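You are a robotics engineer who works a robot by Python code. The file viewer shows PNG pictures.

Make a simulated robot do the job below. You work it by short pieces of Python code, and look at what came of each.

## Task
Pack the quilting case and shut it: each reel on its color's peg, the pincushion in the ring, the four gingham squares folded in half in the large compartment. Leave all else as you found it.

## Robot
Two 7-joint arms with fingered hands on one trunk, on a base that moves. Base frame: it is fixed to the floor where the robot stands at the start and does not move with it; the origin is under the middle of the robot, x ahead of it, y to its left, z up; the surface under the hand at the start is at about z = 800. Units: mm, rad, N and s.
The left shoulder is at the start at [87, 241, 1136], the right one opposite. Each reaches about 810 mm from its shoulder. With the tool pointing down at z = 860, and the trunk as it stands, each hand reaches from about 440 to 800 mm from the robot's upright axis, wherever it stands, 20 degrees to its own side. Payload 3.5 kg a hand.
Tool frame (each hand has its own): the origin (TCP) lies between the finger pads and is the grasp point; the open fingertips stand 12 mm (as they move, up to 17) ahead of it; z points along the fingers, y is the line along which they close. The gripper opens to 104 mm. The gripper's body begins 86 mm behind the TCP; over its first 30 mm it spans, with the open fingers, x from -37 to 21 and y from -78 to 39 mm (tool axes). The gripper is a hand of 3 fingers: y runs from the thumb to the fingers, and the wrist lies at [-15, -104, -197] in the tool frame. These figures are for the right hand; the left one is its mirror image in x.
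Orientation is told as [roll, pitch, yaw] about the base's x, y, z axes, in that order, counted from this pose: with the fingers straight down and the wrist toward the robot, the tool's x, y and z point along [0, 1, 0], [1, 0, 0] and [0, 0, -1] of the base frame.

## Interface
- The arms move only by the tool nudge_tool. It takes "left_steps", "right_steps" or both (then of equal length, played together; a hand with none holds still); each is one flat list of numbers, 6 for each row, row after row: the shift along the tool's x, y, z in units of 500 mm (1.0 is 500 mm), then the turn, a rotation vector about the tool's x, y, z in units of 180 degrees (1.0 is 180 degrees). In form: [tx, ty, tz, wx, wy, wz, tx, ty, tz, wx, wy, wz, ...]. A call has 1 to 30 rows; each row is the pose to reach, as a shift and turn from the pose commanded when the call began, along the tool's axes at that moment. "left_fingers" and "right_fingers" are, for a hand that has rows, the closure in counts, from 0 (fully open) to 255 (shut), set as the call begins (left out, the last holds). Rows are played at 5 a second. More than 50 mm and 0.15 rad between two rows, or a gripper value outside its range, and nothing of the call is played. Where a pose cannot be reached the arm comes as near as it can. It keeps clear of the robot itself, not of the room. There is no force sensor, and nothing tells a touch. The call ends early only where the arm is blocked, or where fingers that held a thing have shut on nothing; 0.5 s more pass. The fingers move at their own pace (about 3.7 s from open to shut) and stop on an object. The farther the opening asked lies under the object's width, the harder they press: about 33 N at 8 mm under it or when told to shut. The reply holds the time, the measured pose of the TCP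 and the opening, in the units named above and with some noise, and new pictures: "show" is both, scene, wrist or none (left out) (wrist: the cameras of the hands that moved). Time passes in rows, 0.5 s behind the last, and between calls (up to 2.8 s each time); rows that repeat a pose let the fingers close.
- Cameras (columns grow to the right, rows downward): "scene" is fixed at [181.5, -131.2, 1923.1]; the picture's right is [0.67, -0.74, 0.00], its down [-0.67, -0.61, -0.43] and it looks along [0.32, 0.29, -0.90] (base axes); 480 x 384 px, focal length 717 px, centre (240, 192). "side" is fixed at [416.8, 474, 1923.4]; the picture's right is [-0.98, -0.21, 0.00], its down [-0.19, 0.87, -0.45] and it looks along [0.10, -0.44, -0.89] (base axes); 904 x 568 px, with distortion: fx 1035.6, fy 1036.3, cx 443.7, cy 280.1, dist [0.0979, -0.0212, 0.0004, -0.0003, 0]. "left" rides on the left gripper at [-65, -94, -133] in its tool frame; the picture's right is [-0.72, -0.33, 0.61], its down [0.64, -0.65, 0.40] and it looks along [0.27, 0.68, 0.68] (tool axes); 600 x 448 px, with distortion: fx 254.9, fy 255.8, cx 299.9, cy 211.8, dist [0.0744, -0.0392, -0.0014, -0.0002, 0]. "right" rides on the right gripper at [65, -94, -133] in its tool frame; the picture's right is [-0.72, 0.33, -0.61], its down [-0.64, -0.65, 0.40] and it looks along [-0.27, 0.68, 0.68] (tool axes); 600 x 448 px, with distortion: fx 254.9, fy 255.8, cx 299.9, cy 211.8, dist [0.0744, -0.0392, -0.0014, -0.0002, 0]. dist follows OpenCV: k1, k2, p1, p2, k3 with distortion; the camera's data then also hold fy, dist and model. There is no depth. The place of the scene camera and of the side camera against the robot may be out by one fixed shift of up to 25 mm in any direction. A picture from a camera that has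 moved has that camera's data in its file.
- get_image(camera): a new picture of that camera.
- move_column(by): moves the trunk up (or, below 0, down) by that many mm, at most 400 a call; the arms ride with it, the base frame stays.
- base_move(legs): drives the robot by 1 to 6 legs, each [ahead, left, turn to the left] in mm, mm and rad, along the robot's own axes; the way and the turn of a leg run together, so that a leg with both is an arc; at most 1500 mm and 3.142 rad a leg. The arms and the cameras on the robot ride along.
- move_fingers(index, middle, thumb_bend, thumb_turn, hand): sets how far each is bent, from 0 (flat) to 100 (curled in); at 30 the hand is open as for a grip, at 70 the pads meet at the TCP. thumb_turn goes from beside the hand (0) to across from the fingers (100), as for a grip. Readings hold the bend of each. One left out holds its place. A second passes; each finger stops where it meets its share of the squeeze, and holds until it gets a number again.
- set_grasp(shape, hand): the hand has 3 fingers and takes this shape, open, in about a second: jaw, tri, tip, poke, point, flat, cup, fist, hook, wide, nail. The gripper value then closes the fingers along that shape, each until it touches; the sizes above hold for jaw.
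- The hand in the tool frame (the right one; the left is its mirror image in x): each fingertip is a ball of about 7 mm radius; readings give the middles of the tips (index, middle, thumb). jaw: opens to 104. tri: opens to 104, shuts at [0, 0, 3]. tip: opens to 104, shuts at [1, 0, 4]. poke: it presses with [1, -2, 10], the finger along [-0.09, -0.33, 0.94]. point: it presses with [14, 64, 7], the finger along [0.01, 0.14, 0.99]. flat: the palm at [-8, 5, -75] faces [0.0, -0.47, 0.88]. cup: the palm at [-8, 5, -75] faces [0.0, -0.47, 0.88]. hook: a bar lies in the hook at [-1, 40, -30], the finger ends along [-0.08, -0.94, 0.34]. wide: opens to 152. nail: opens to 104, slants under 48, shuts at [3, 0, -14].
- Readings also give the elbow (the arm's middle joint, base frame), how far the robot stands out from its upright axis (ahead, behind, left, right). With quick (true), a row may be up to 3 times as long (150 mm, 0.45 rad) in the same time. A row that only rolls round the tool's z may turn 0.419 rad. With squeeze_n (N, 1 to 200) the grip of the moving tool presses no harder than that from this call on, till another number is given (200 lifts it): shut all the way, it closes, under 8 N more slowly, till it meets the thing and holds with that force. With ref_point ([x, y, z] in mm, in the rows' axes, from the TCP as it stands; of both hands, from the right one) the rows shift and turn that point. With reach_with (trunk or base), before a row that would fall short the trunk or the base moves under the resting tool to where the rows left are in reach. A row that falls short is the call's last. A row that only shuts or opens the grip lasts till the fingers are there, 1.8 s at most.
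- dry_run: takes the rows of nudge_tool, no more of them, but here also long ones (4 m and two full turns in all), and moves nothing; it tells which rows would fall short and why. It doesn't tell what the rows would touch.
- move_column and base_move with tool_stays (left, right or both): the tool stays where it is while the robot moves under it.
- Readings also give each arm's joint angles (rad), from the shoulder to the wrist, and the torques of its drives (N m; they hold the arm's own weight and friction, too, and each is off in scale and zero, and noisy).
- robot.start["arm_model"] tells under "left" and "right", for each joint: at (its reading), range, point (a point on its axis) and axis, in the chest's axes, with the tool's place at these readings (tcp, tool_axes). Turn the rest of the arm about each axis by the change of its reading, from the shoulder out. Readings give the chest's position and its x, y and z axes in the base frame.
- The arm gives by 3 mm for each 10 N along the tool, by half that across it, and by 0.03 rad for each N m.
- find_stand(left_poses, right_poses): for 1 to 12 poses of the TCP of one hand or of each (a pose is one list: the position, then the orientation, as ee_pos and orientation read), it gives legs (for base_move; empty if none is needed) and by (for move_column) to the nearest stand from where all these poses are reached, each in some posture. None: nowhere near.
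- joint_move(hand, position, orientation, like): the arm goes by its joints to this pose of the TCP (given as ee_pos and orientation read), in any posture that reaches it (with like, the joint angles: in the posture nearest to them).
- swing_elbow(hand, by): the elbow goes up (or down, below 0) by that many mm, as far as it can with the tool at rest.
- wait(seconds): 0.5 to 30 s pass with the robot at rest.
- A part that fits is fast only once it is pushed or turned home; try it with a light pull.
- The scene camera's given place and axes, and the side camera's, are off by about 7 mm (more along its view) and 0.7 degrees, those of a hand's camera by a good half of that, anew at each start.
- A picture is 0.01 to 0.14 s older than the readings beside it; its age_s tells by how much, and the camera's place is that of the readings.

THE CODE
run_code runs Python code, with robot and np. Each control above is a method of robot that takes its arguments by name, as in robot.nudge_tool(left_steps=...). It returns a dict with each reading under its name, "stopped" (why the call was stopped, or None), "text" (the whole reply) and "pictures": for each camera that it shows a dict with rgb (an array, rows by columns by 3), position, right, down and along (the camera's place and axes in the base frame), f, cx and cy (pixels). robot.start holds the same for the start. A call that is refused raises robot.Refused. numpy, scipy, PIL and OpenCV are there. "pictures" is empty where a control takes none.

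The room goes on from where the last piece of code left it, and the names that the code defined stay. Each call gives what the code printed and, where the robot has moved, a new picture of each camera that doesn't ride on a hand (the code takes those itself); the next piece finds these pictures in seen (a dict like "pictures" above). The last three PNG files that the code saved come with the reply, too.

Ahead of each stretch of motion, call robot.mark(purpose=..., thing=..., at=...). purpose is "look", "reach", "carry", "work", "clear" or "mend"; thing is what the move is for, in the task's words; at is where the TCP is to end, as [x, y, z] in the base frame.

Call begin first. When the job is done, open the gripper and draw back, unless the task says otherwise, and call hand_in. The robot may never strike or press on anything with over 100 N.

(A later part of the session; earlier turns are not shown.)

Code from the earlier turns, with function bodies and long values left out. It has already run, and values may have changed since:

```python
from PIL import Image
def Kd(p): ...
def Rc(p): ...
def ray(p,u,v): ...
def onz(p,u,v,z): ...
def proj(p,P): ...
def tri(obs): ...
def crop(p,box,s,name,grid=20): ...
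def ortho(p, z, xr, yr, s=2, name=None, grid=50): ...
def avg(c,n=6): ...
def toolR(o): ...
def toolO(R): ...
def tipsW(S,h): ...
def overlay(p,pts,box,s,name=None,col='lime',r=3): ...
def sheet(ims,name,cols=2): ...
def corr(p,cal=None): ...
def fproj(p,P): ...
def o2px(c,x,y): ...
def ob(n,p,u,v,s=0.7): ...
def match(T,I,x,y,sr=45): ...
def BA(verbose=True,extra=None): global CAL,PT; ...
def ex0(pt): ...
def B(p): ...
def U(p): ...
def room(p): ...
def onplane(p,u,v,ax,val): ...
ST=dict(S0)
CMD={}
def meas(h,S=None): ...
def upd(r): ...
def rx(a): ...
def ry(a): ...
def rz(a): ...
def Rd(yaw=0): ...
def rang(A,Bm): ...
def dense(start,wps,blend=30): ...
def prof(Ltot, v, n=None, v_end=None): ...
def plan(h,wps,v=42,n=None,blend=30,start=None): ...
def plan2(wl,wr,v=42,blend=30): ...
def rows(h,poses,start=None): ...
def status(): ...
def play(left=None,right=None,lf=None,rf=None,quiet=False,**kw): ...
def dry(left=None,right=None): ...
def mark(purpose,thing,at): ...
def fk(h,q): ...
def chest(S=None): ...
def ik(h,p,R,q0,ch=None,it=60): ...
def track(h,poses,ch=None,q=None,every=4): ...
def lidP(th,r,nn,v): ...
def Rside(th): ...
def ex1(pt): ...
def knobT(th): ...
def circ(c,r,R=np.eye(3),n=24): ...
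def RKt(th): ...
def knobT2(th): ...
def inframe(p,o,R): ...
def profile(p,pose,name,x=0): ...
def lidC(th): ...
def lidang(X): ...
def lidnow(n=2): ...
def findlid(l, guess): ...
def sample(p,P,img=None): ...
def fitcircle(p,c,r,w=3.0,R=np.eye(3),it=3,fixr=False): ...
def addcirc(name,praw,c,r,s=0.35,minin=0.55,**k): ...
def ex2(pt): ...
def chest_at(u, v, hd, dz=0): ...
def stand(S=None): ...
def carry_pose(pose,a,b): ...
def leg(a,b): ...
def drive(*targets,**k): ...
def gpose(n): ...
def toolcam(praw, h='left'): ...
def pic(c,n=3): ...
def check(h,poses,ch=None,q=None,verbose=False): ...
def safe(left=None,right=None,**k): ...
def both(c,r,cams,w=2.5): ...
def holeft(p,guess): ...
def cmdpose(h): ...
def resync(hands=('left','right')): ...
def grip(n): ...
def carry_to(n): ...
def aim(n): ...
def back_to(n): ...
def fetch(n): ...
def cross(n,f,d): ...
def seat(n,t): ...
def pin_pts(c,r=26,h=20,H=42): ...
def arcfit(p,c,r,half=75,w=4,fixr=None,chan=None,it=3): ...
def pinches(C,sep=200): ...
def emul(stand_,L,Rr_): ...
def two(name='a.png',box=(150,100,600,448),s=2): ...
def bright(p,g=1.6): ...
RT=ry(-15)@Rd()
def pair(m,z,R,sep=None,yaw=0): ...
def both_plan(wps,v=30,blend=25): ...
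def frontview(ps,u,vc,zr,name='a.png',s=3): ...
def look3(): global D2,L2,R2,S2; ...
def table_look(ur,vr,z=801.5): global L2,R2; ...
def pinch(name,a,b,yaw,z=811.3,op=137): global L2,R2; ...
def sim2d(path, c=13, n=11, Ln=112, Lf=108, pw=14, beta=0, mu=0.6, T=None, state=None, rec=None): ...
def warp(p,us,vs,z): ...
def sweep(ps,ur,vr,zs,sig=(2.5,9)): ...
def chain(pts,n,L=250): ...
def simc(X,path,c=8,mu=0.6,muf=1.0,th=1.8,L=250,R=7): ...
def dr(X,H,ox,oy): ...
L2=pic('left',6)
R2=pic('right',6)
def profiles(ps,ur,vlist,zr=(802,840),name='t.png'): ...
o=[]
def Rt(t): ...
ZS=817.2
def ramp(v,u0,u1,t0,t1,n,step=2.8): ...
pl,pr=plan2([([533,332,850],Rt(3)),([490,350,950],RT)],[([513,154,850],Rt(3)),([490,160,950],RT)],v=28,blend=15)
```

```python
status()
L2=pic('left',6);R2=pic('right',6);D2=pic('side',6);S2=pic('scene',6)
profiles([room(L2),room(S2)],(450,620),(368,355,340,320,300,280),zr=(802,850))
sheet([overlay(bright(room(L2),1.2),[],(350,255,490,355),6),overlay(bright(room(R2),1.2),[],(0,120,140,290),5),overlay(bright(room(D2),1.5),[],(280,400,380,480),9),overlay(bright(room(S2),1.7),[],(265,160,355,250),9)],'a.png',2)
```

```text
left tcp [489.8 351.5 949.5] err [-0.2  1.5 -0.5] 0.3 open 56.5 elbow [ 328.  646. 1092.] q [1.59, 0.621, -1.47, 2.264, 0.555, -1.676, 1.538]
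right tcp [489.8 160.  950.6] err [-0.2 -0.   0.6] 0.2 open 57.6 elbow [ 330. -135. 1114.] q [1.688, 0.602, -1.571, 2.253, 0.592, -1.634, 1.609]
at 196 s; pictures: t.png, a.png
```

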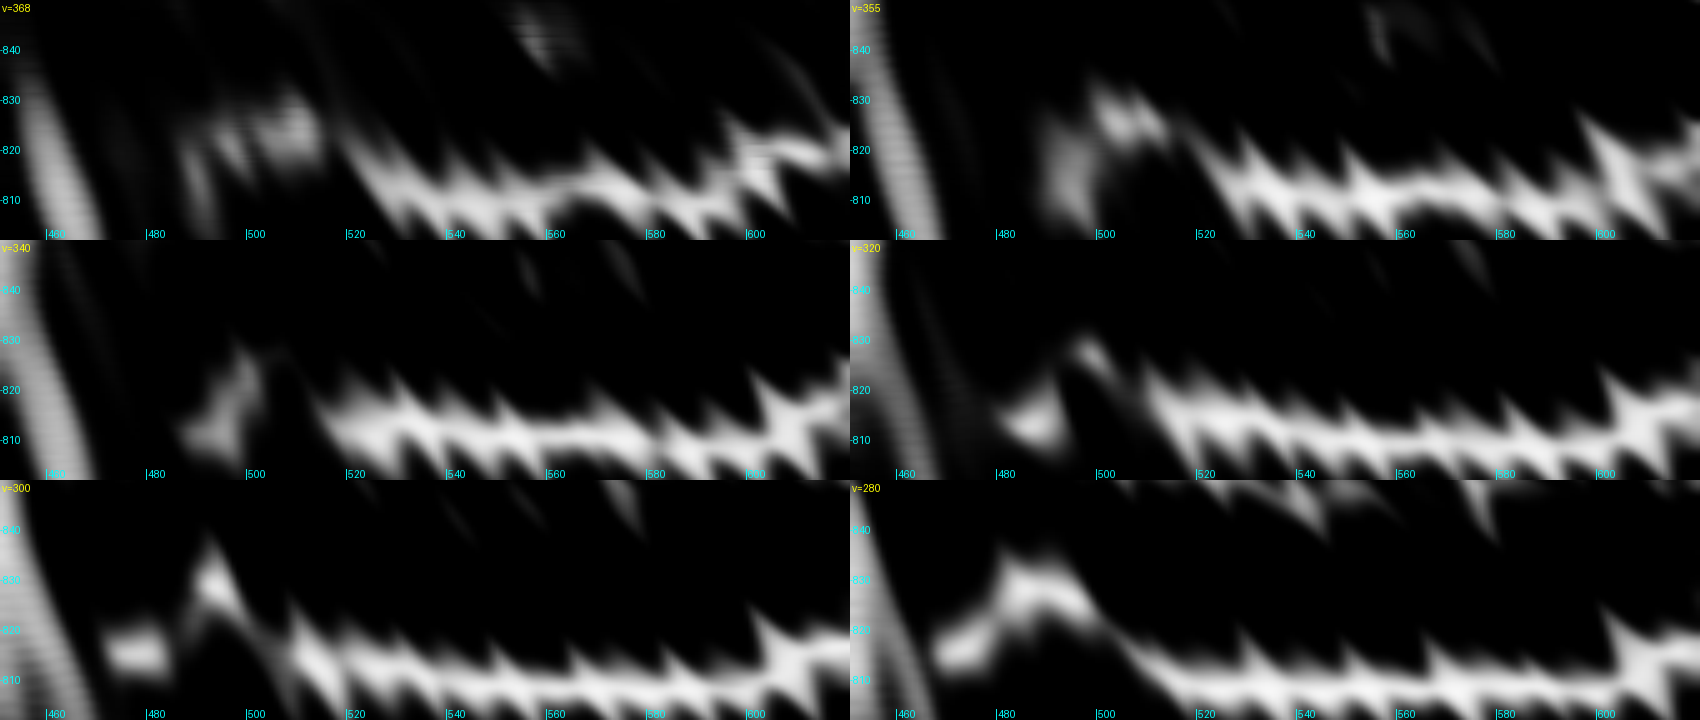

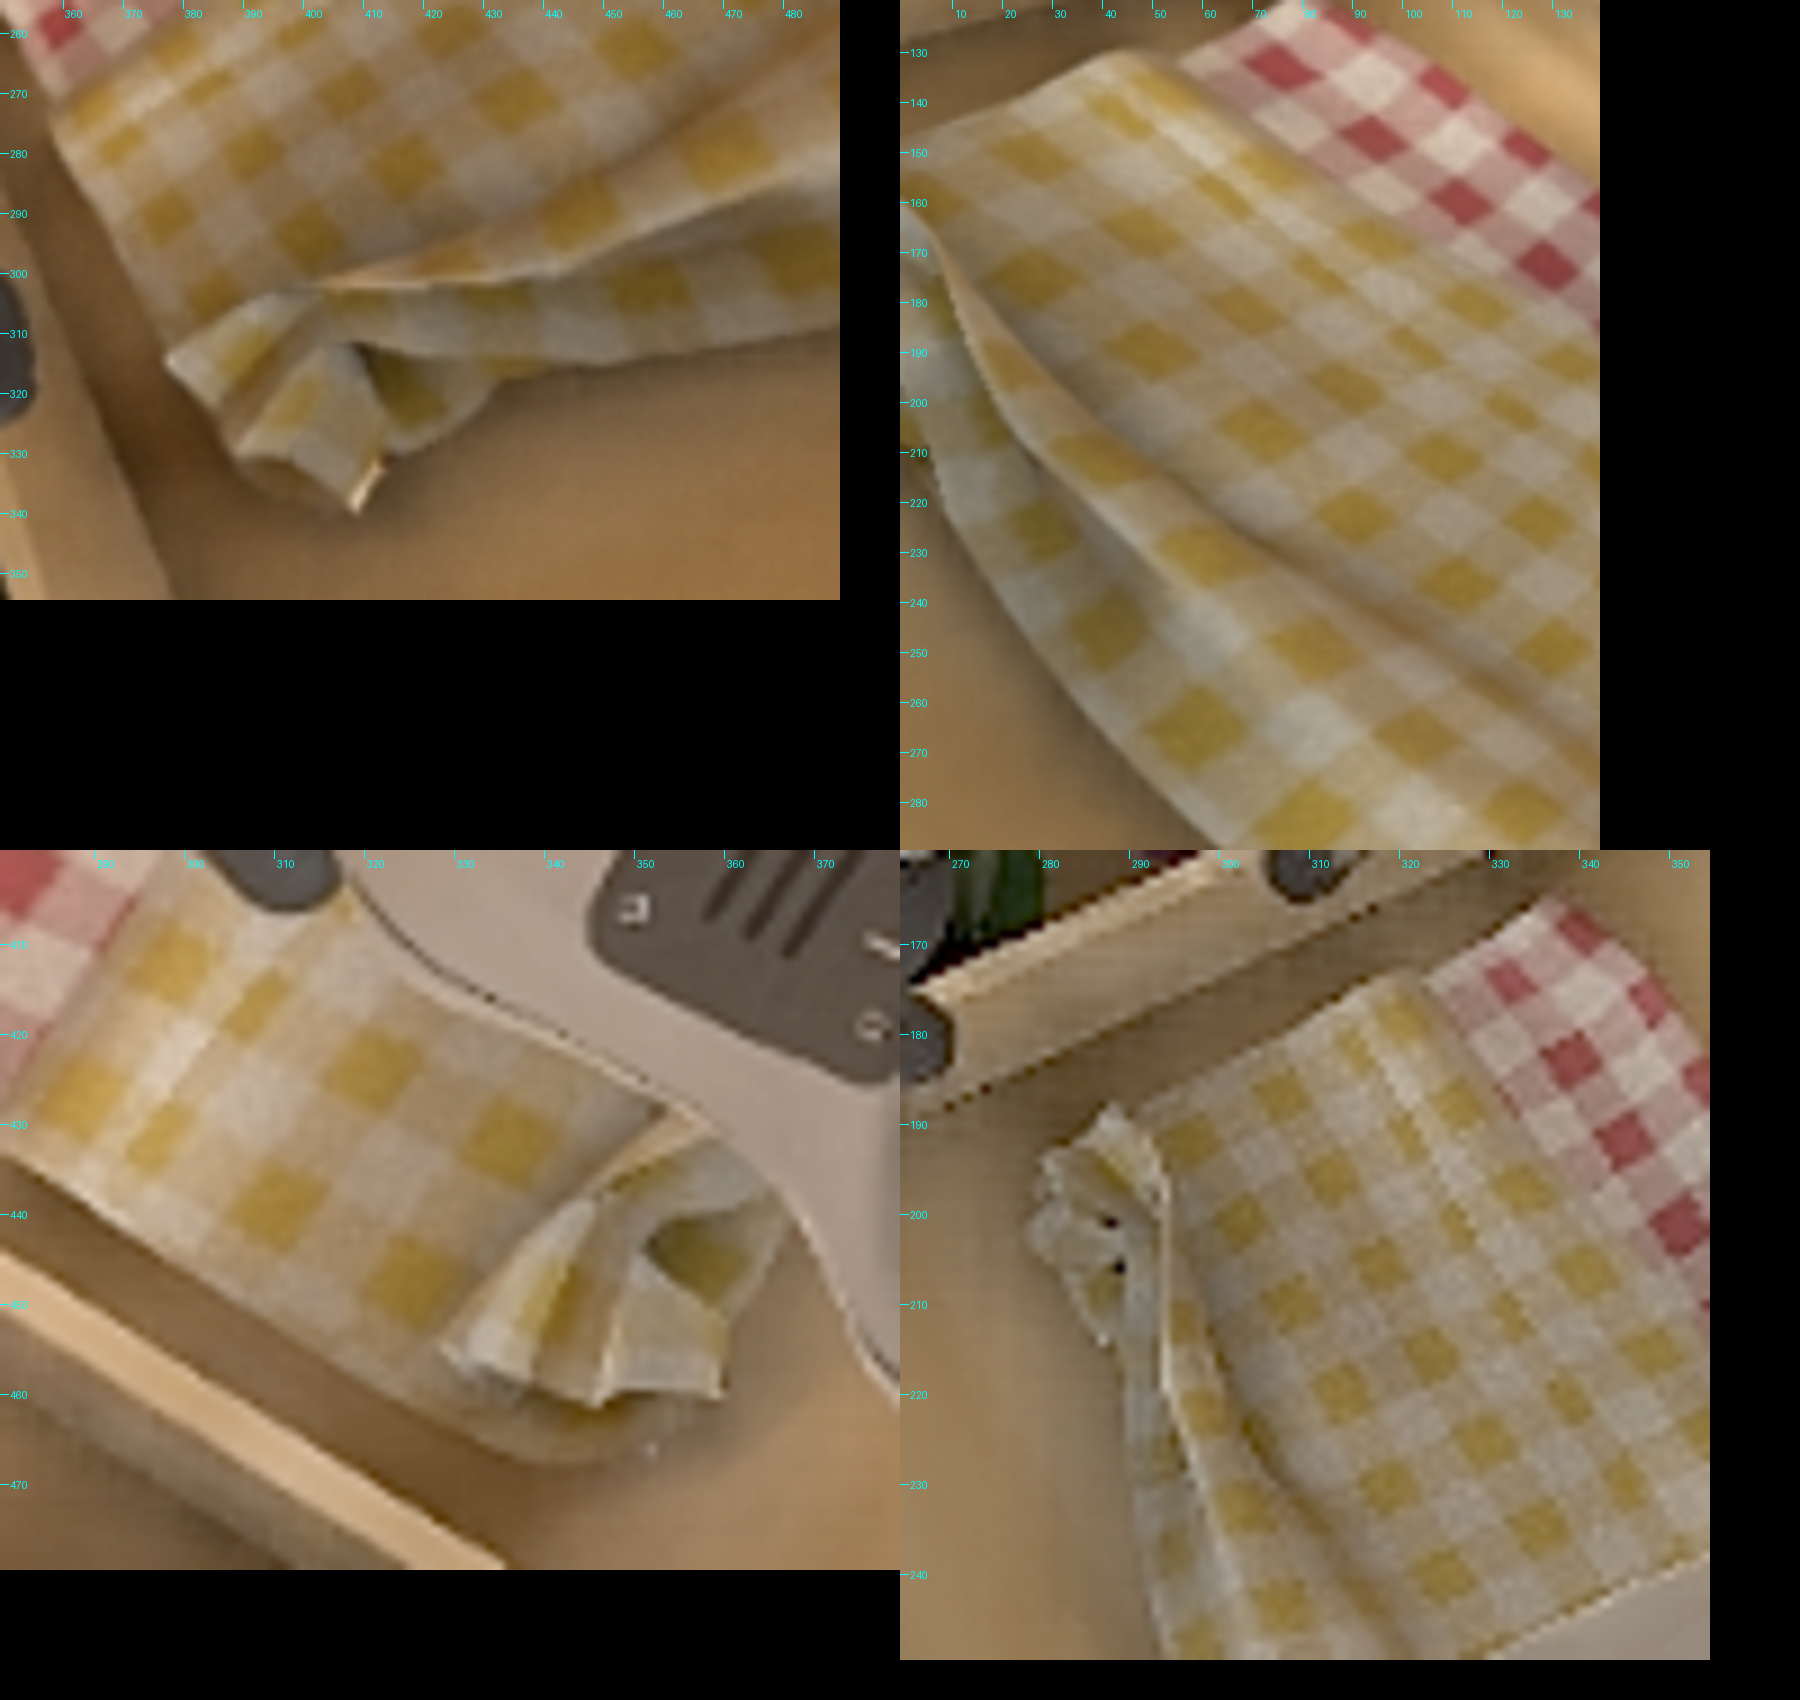

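```python
mark('reach','blue gingham square',[490,-529,950])
drive([-20,-624,0])
status()
table_look((230,830),(-800,-450))
```

```text
legs [[-0.316, -878.978, 0.004]] stopped None stand [ -23.6 -625.9   -0.3]
left tcp [ 486.2 -532.9  949.5] err [0.2 0.3 0.2] 0.1 open 56.5 elbow [ 324. -239. 1092.] q [1.59, 0.62, -1.47, 2.262, 0.555, -1.674, 1.536]
right tcp [ 485.9 -724.2  950.2] err [ 0.1 -0.1 -0.2] 0.1 open 57.6 elbow [  326. -1019.  1114.] q [1.688, 0.602, -1.571, 2.251, 0.59, -1.632, 1.609]
left tcp [ 486.2 -532.9  949.5] err [0.2 0.3 0.2] 0.1 open 56.5 elbow [ 324. -239. 1092.] q [1.59, 0.62, -1.47, 2.262, 0.555, -1.674, 1.536]
right tcp [ 485.9 -724.2  950.2] err [ 0.1 -0.1 -0.2] 0.1 open 57.6 elbow [  326. -1019.  1114.] q [1.688, 0.602, -1.571, 2.251, 0.59, -1.632, 1.609]
at 201 s; pictures: scene, side, t.png
```

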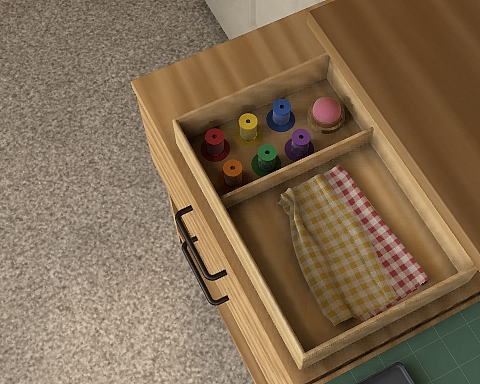

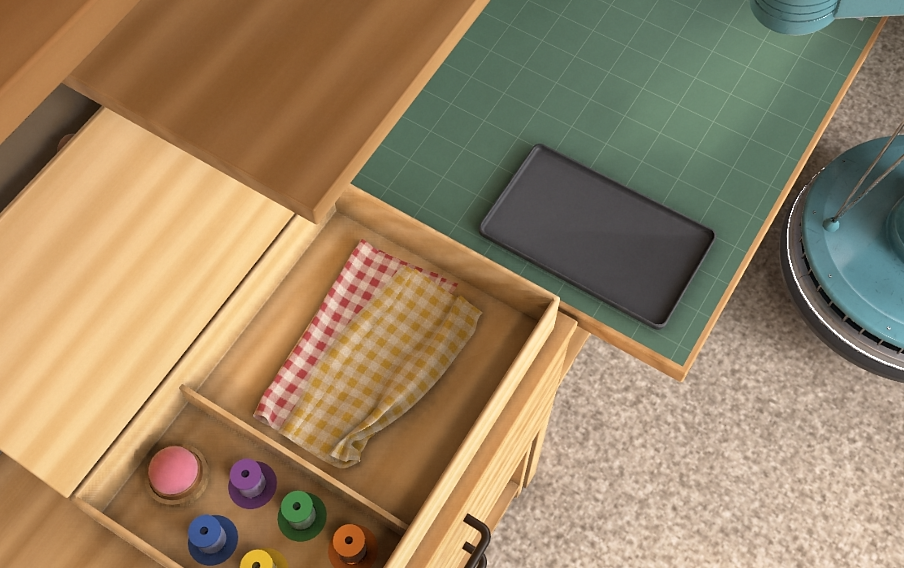

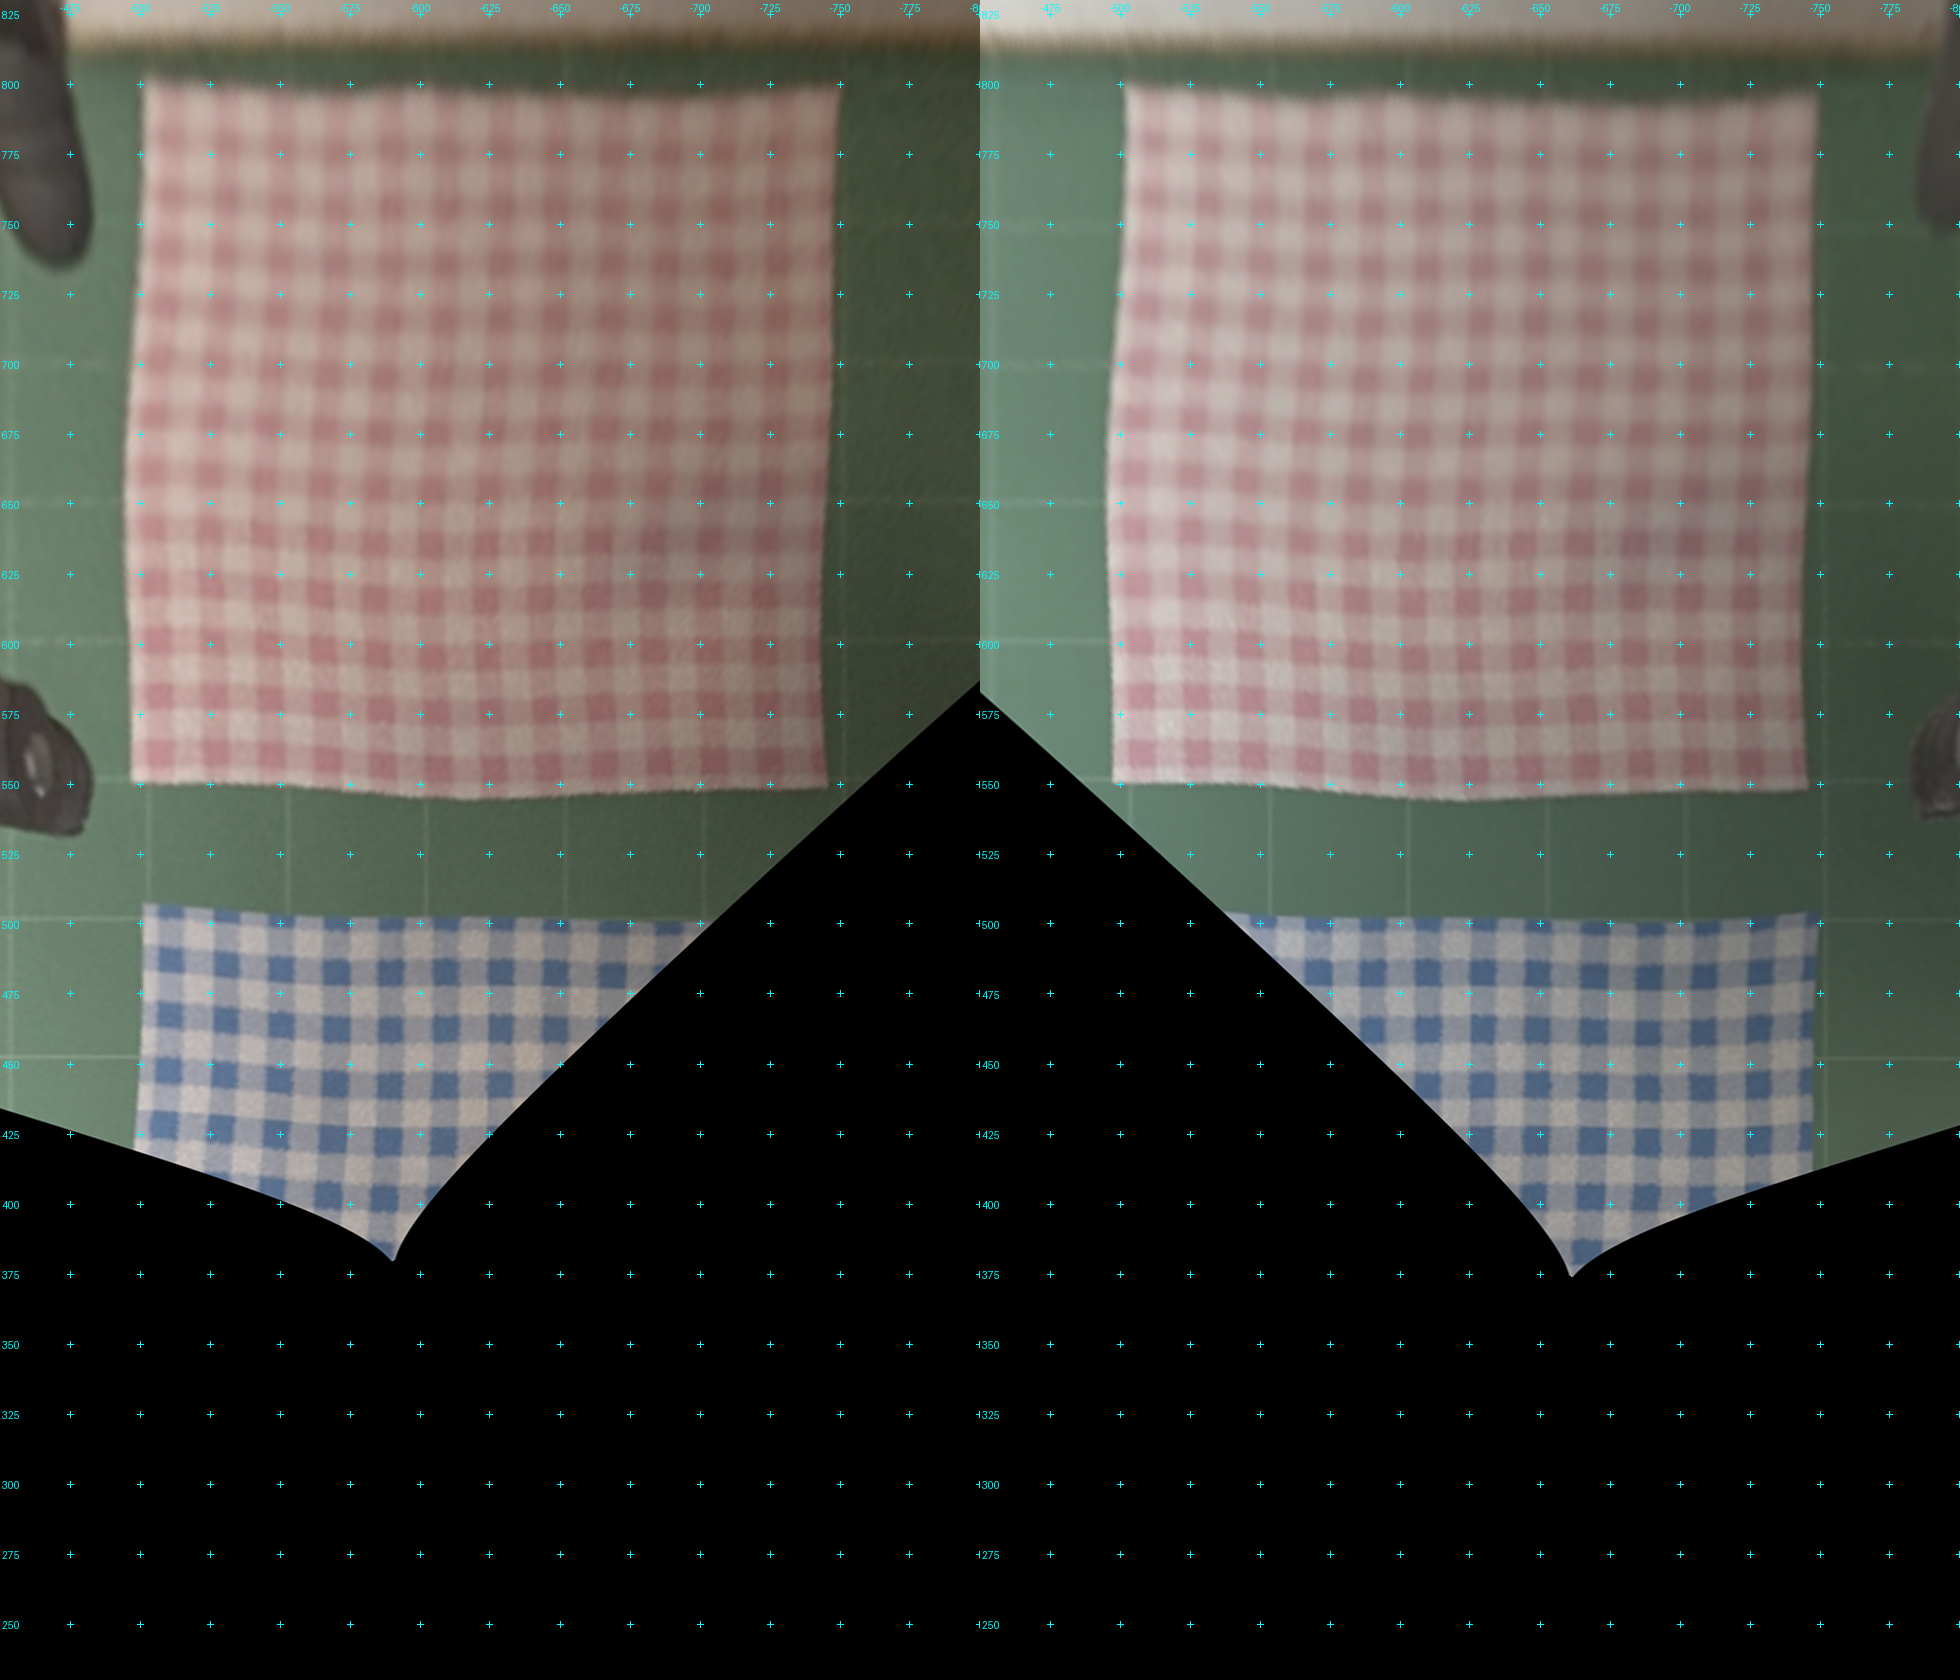

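```python
def pinch2(name,a,b,yaw,z=811.1,op=168,zl=852):
    global L2,R2
    Rl=rz(yaw)@Rt(0.6);Rr=rz(yaw)@Rt(1.5); mark('reach',name+' gingham square',[*a,z])
    pl,pr=plan2([([*a,zl],Rl),([*a,z],Rl)],[([*b,zl],Rr),([*b,z],Rr)],v=28,blend=22)
    safe(pl,pr,lf=op,rf=op)
    print(ST['left_fingertips'],ST['right_fingertips'])
    global Lp,Rp
    Lp=pic('left',2);Rp=pic('right',2)
    mark('work',name+' gingham square',[*a,z])
    play([CMD['left']],[CMD['right']],lf=255,rf=255,squeeze_n=12)
    print(ST['left_fingertips'],ST['right_fingertips'])
    L2=pic('left',1);R2=pic('right',1);L2=pic('left',3);R2=pic('right',3)
    sheet([overlay(bright(room(Lp)),[],(230,130,520,400),3),overlay(bright(room(Rp)),[],(80,130,370,400),3),overlay(bright(room(L2)),[],(230,130,520,400),3),overlay(bright(room(R2)),[],(80,130,370,400),3)],'a.png',2)
print(np.allclose(Rd(-1),rz(-1)@Rd()))
pinch2('blue',[368,-527],[364.7,-717],-1.0)
```

```text
True
left tcp [ 368.2 -526.2  812.4] err [0.2 0.8 1.3] 0.2 open 34.6 elbow [ 294. -231. 1016.] q [1.293, 0.648, -1.67, 2.403, 0.389, -1.7, 1.705]
right tcp [ 364.2 -716.2  813. ] err [-0.5  0.8  1.9] 0.2 open 35.3 elbow [  316. -1001.  1033.] q [1.401, 0.538, -1.785, 2.377, 0.429, -1.74, 1.861]
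[[-7.3, 25.4, 3.6], [8.8, 25.3, 5.1], [0.8, -26.7, 3.0]] [[9.1, 25.1, 5.1], [-8.8, 25.3, 4.4], [-1.0, -24.6, 3.8]]
left tcp [ 368.2 -526.3  812.7] err [0.2 0.7 1.6] 0.1 open 0.0 elbow [ 294. -231. 1016.] q [1.295, 0.646, -1.67, 2.405, 0.389, -1.702, 1.705]
right tcp [ 363.7 -716.2  812.6] err [-1.   0.8  1.5] 0.2 open 0.0 elbow [  316. -1001.  1032.] q [1.4, 0.538, -1.787, 2.379, 0.428, -1.74, 1.862]
[[-8.2, -1.7, 2.6], [8.0, 0.9, 3.6], [-0.7, -7.7, 3.5]] [[7.5, -0.7, 2.6], [-9.2, -1.9, 2.5], [0.1, -11.0, 2.7]]
at 207 s; pictures: scene, side, a.png
```

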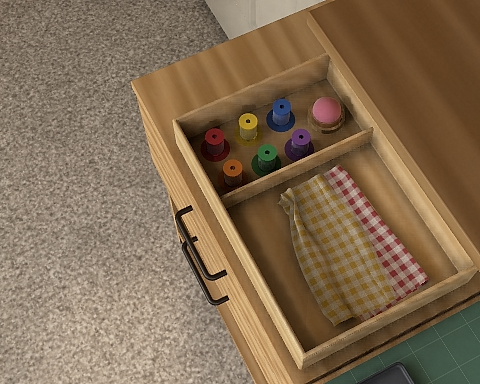

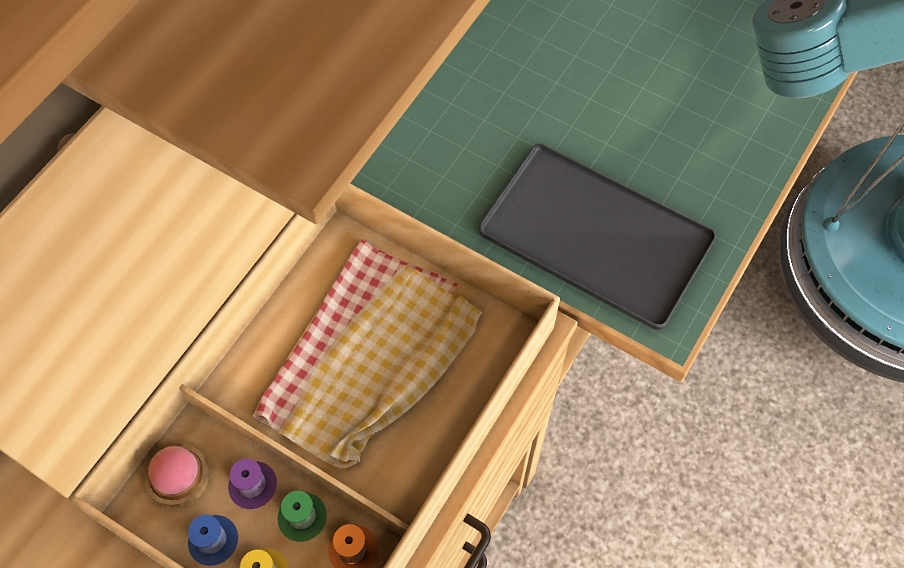

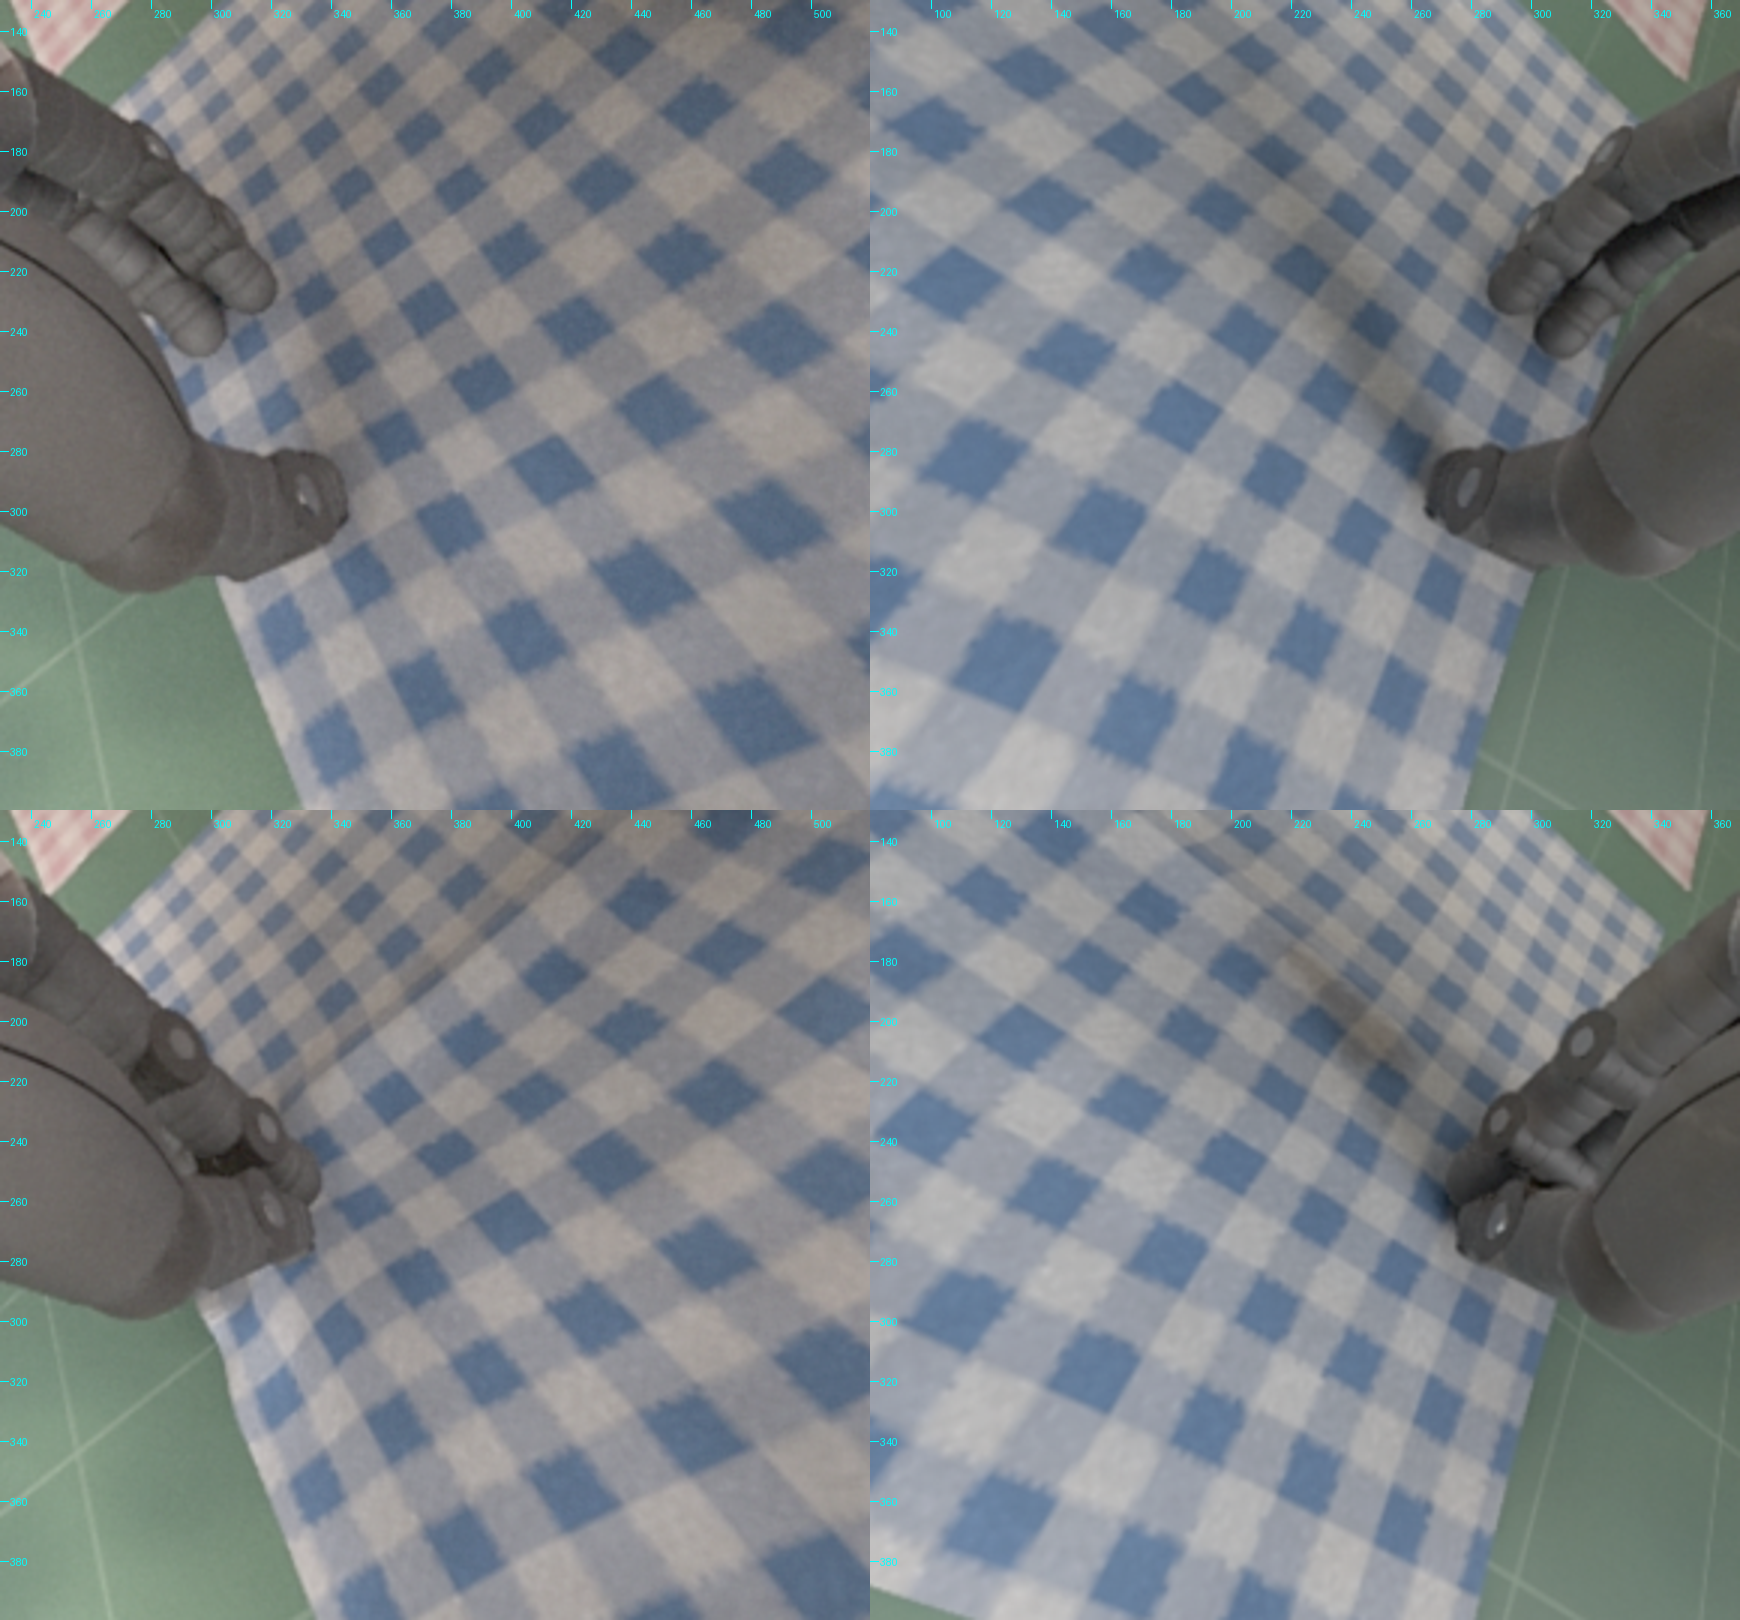

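```python
o=[]
for p in (Lp,L2,Rp,R2):
    ortho(bright(room(p),1.3),802,(240,520),(-630,-480) if p in (Lp,L2) and (p is Lp or p is L2) else (-765,-615),3,'t.png',grid=25) if False else None
for p,vr in ((Lp,(-630,-480)),(L2,(-630,-480)),(Rp,(-765,-615)),(R2,(-765,-615))):
    ortho(bright(room(p),1.3),802,(240,520),vr,3,'t.png',grid=25); o.append(Image.open('t.png').copy())
sheet(o,'t.png',4)
```

```text
at 207 s; pictures: t.png
```

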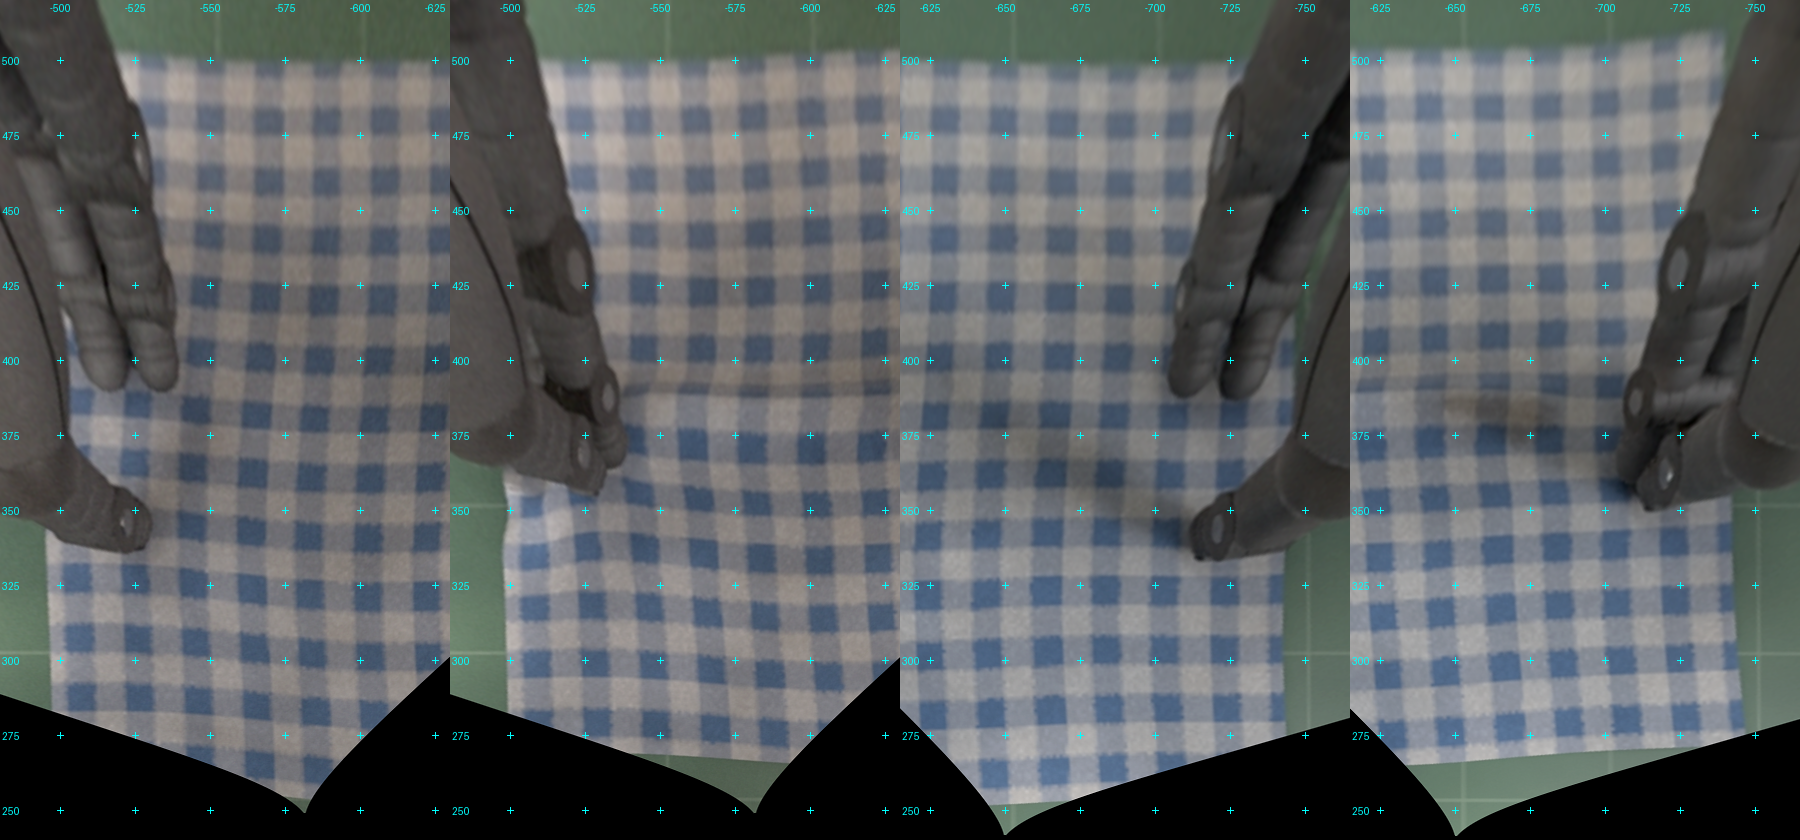

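```python
mark('work','blue gingham square',[372,-527,858])
pl,pr=both_plan([pair([371,-622],858,rz(-1)@Rt(2),190,-1)],v=16)
safe(pl,pr,lf=255,rf=255)
L2=pic('left',3);R2=pic('right',3)
sheet([overlay(bright(room(L2),1.3),[],(150,0,600,448),2),overlay(bright(room(R2),1.3),[],(0,0,450,448),2)],'a.png')
```

```text
left tcp [ 372.7 -526.6  858.2] err [0.  0.4 0.2] 0.4 open 0.0 elbow [ 306. -233. 1038.] q [1.388, 0.641, -1.585, 2.473, 0.525, -1.782, 1.702]
right tcp [ 368.8 -716.5  858.2] err [-0.5  0.4  0.2] 0.3 open 0.0 elbow [  325. -1000.  1056.] q [1.487, 0.534, -1.686, 2.442, 0.572, -1.813, 1.845]
at 208 s; pictures: scene, side, a.png
```

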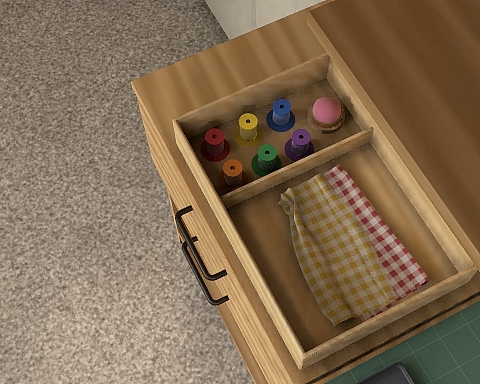

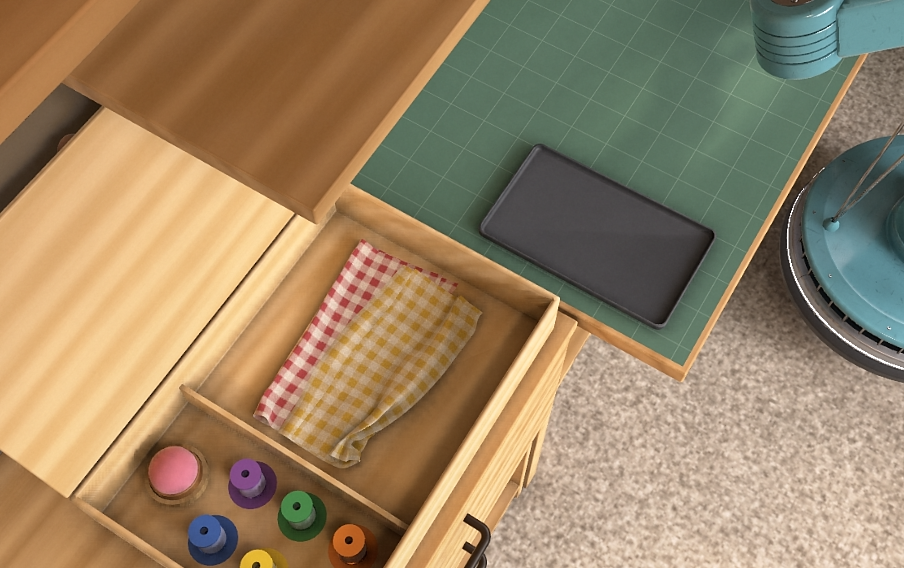

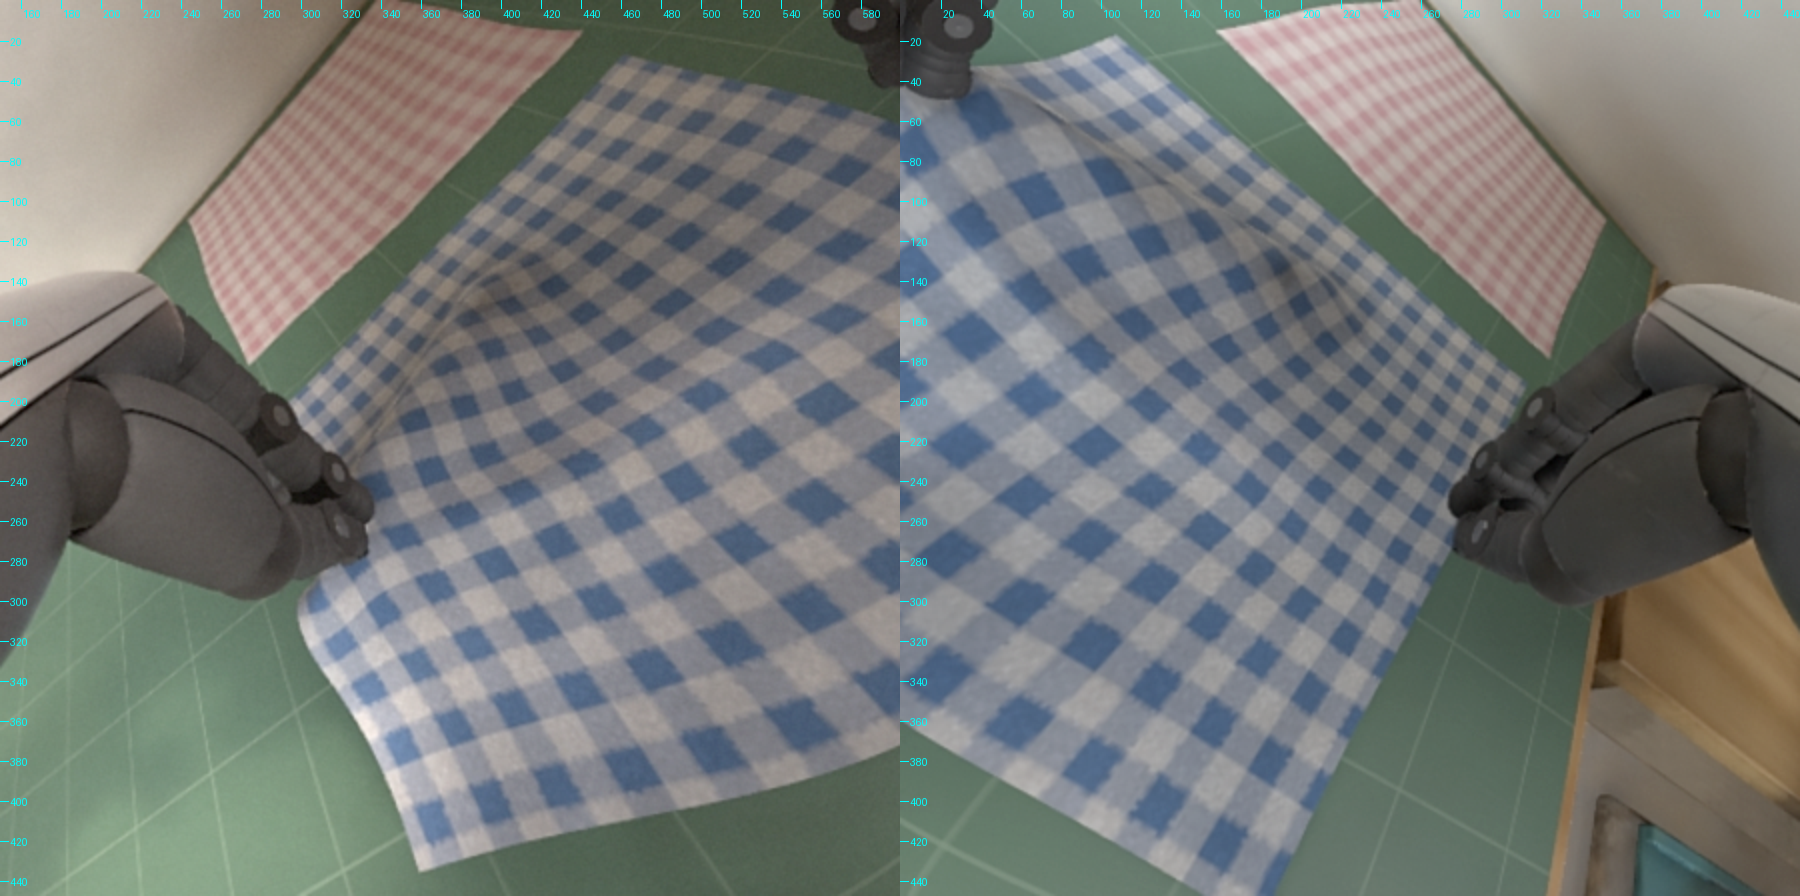

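```python
o=[]
for p in (L2,R2):
    ortho(bright(room(p),1.3),802,(240,530),(-770,-480),3,'t.png',grid=25); o.append(Image.open('t.png').copy())
sheet(o,'t.png')
```

```text
at 208 s; pictures: t.png
```

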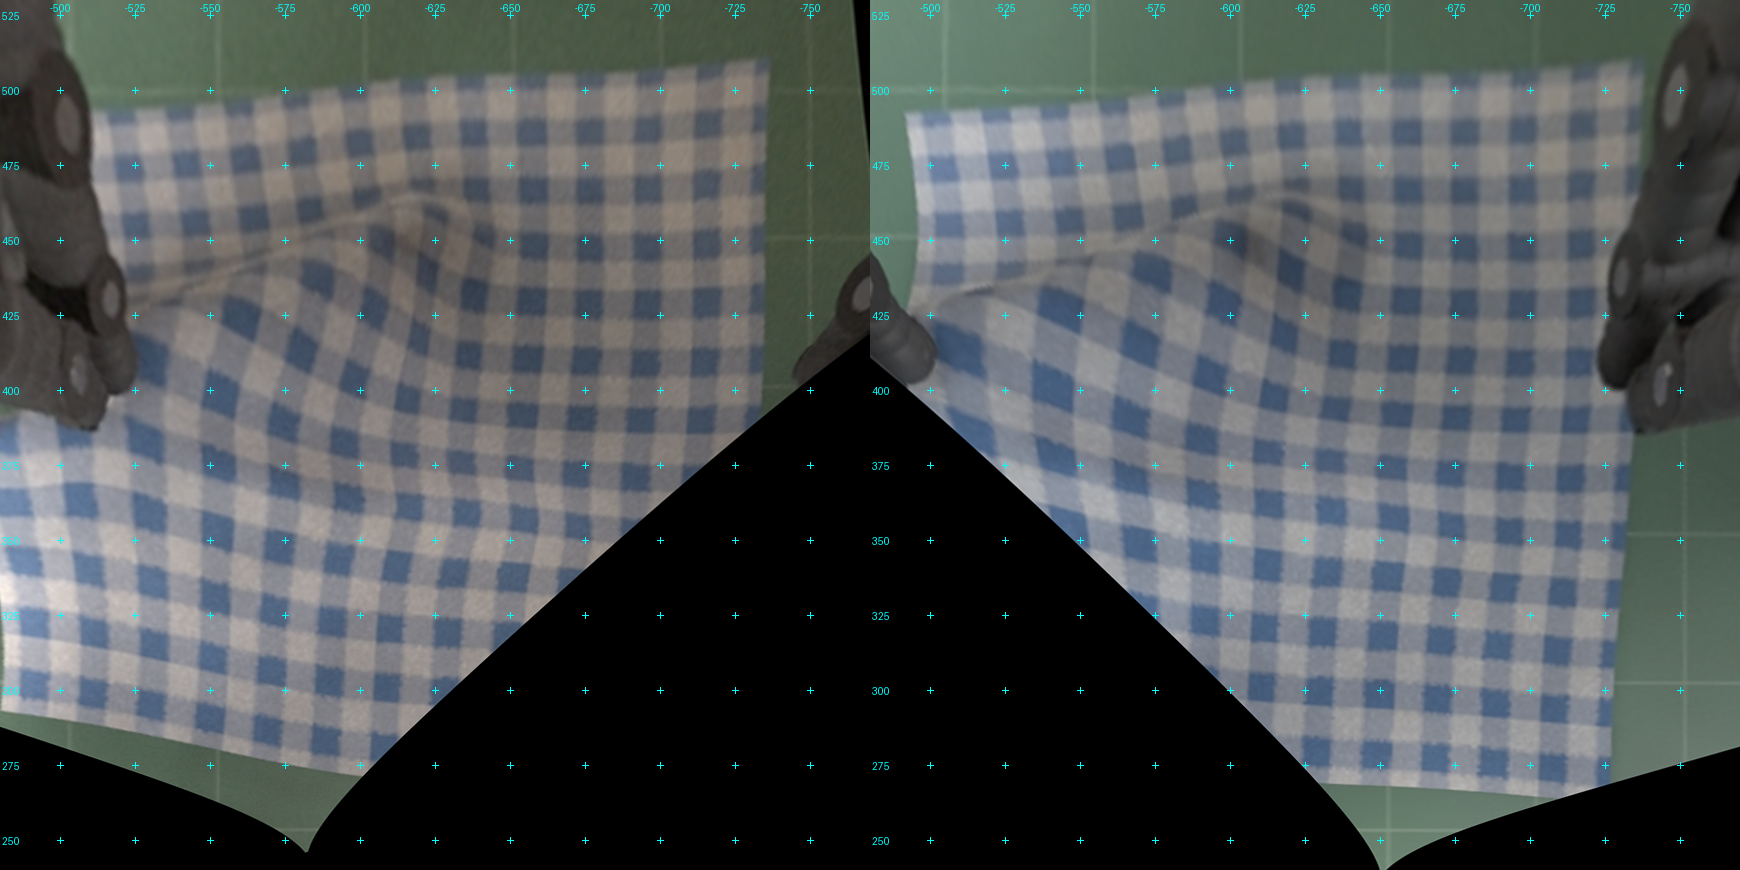

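```python
mark('mend','blue gingham square',[371,-704,811])
Rr=rz(-1)@Rt(-0.6)
play(None,[(np.array([369.5,-712,858.]),rz(-1)@Rt(1))],rf=152,quiet=True)
safe(None,plan('right',[([371,-704,835],Rr),([371,-704,810.9],Rr)],v=16,blend=10))
print(ST['right_fingertips']);Rp=pic('right',2)
play(None,[CMD['right']],rf=255)
print(ST['right_fingertips'])
R2=pic('right',1);R2=pic('right',3);o=[]
for p in (Rp,R2):
    ortho(bright(room(p),1.3),802,(240,530),(-770,-600),3,'t.png',grid=25); o.append(Image.open('t.png').copy())
sheet(o+[overlay(bright(room(R2)),[],(80,130,370,400),3)],'t.png',3)
```

```text
left tcp [ 372.5 -526.7  857.8] err [-0.2  0.4 -0.2] 0.3 open 0.0 elbow [ 306. -233. 1038.] q [1.386, 0.641, -1.587, 2.471, 0.524, -1.78, 1.7]
right tcp [ 371.6 -703.9  812.2] err [0.6 0.1 1.3] 0.4 open 42.1 elbow [ 322. -990. 1034.] q [1.414, 0.497, -1.758, 2.321, 0.494, -1.721, 1.845]
[[8.6, 27.3, 4.3], [-7.9, 27.8, 4.3], [0.3, -29.0, 2.9]]
left tcp [ 372.6 -526.4  858. ] err [-0.   0.6 -0. ] 0.4 open 0.0 elbow [ 306. -233. 1038.] q [1.386, 0.641, -1.585, 2.473, 0.524, -1.782, 1.7]
right tcp [ 372.  -702.5  813.3] err [1.  1.5 2.4] 0.4 open 0.0 elbow [ 323. -989. 1034.] q [1.415, 0.494, -1.756, 2.321, 0.497, -1.723, 1.843]
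[[9.2, 6.2, 3.0], [-10.7, -0.2, 5.6], [1.6, -1.6, 2.4]]
at 214 s; pictures: scene, side
```

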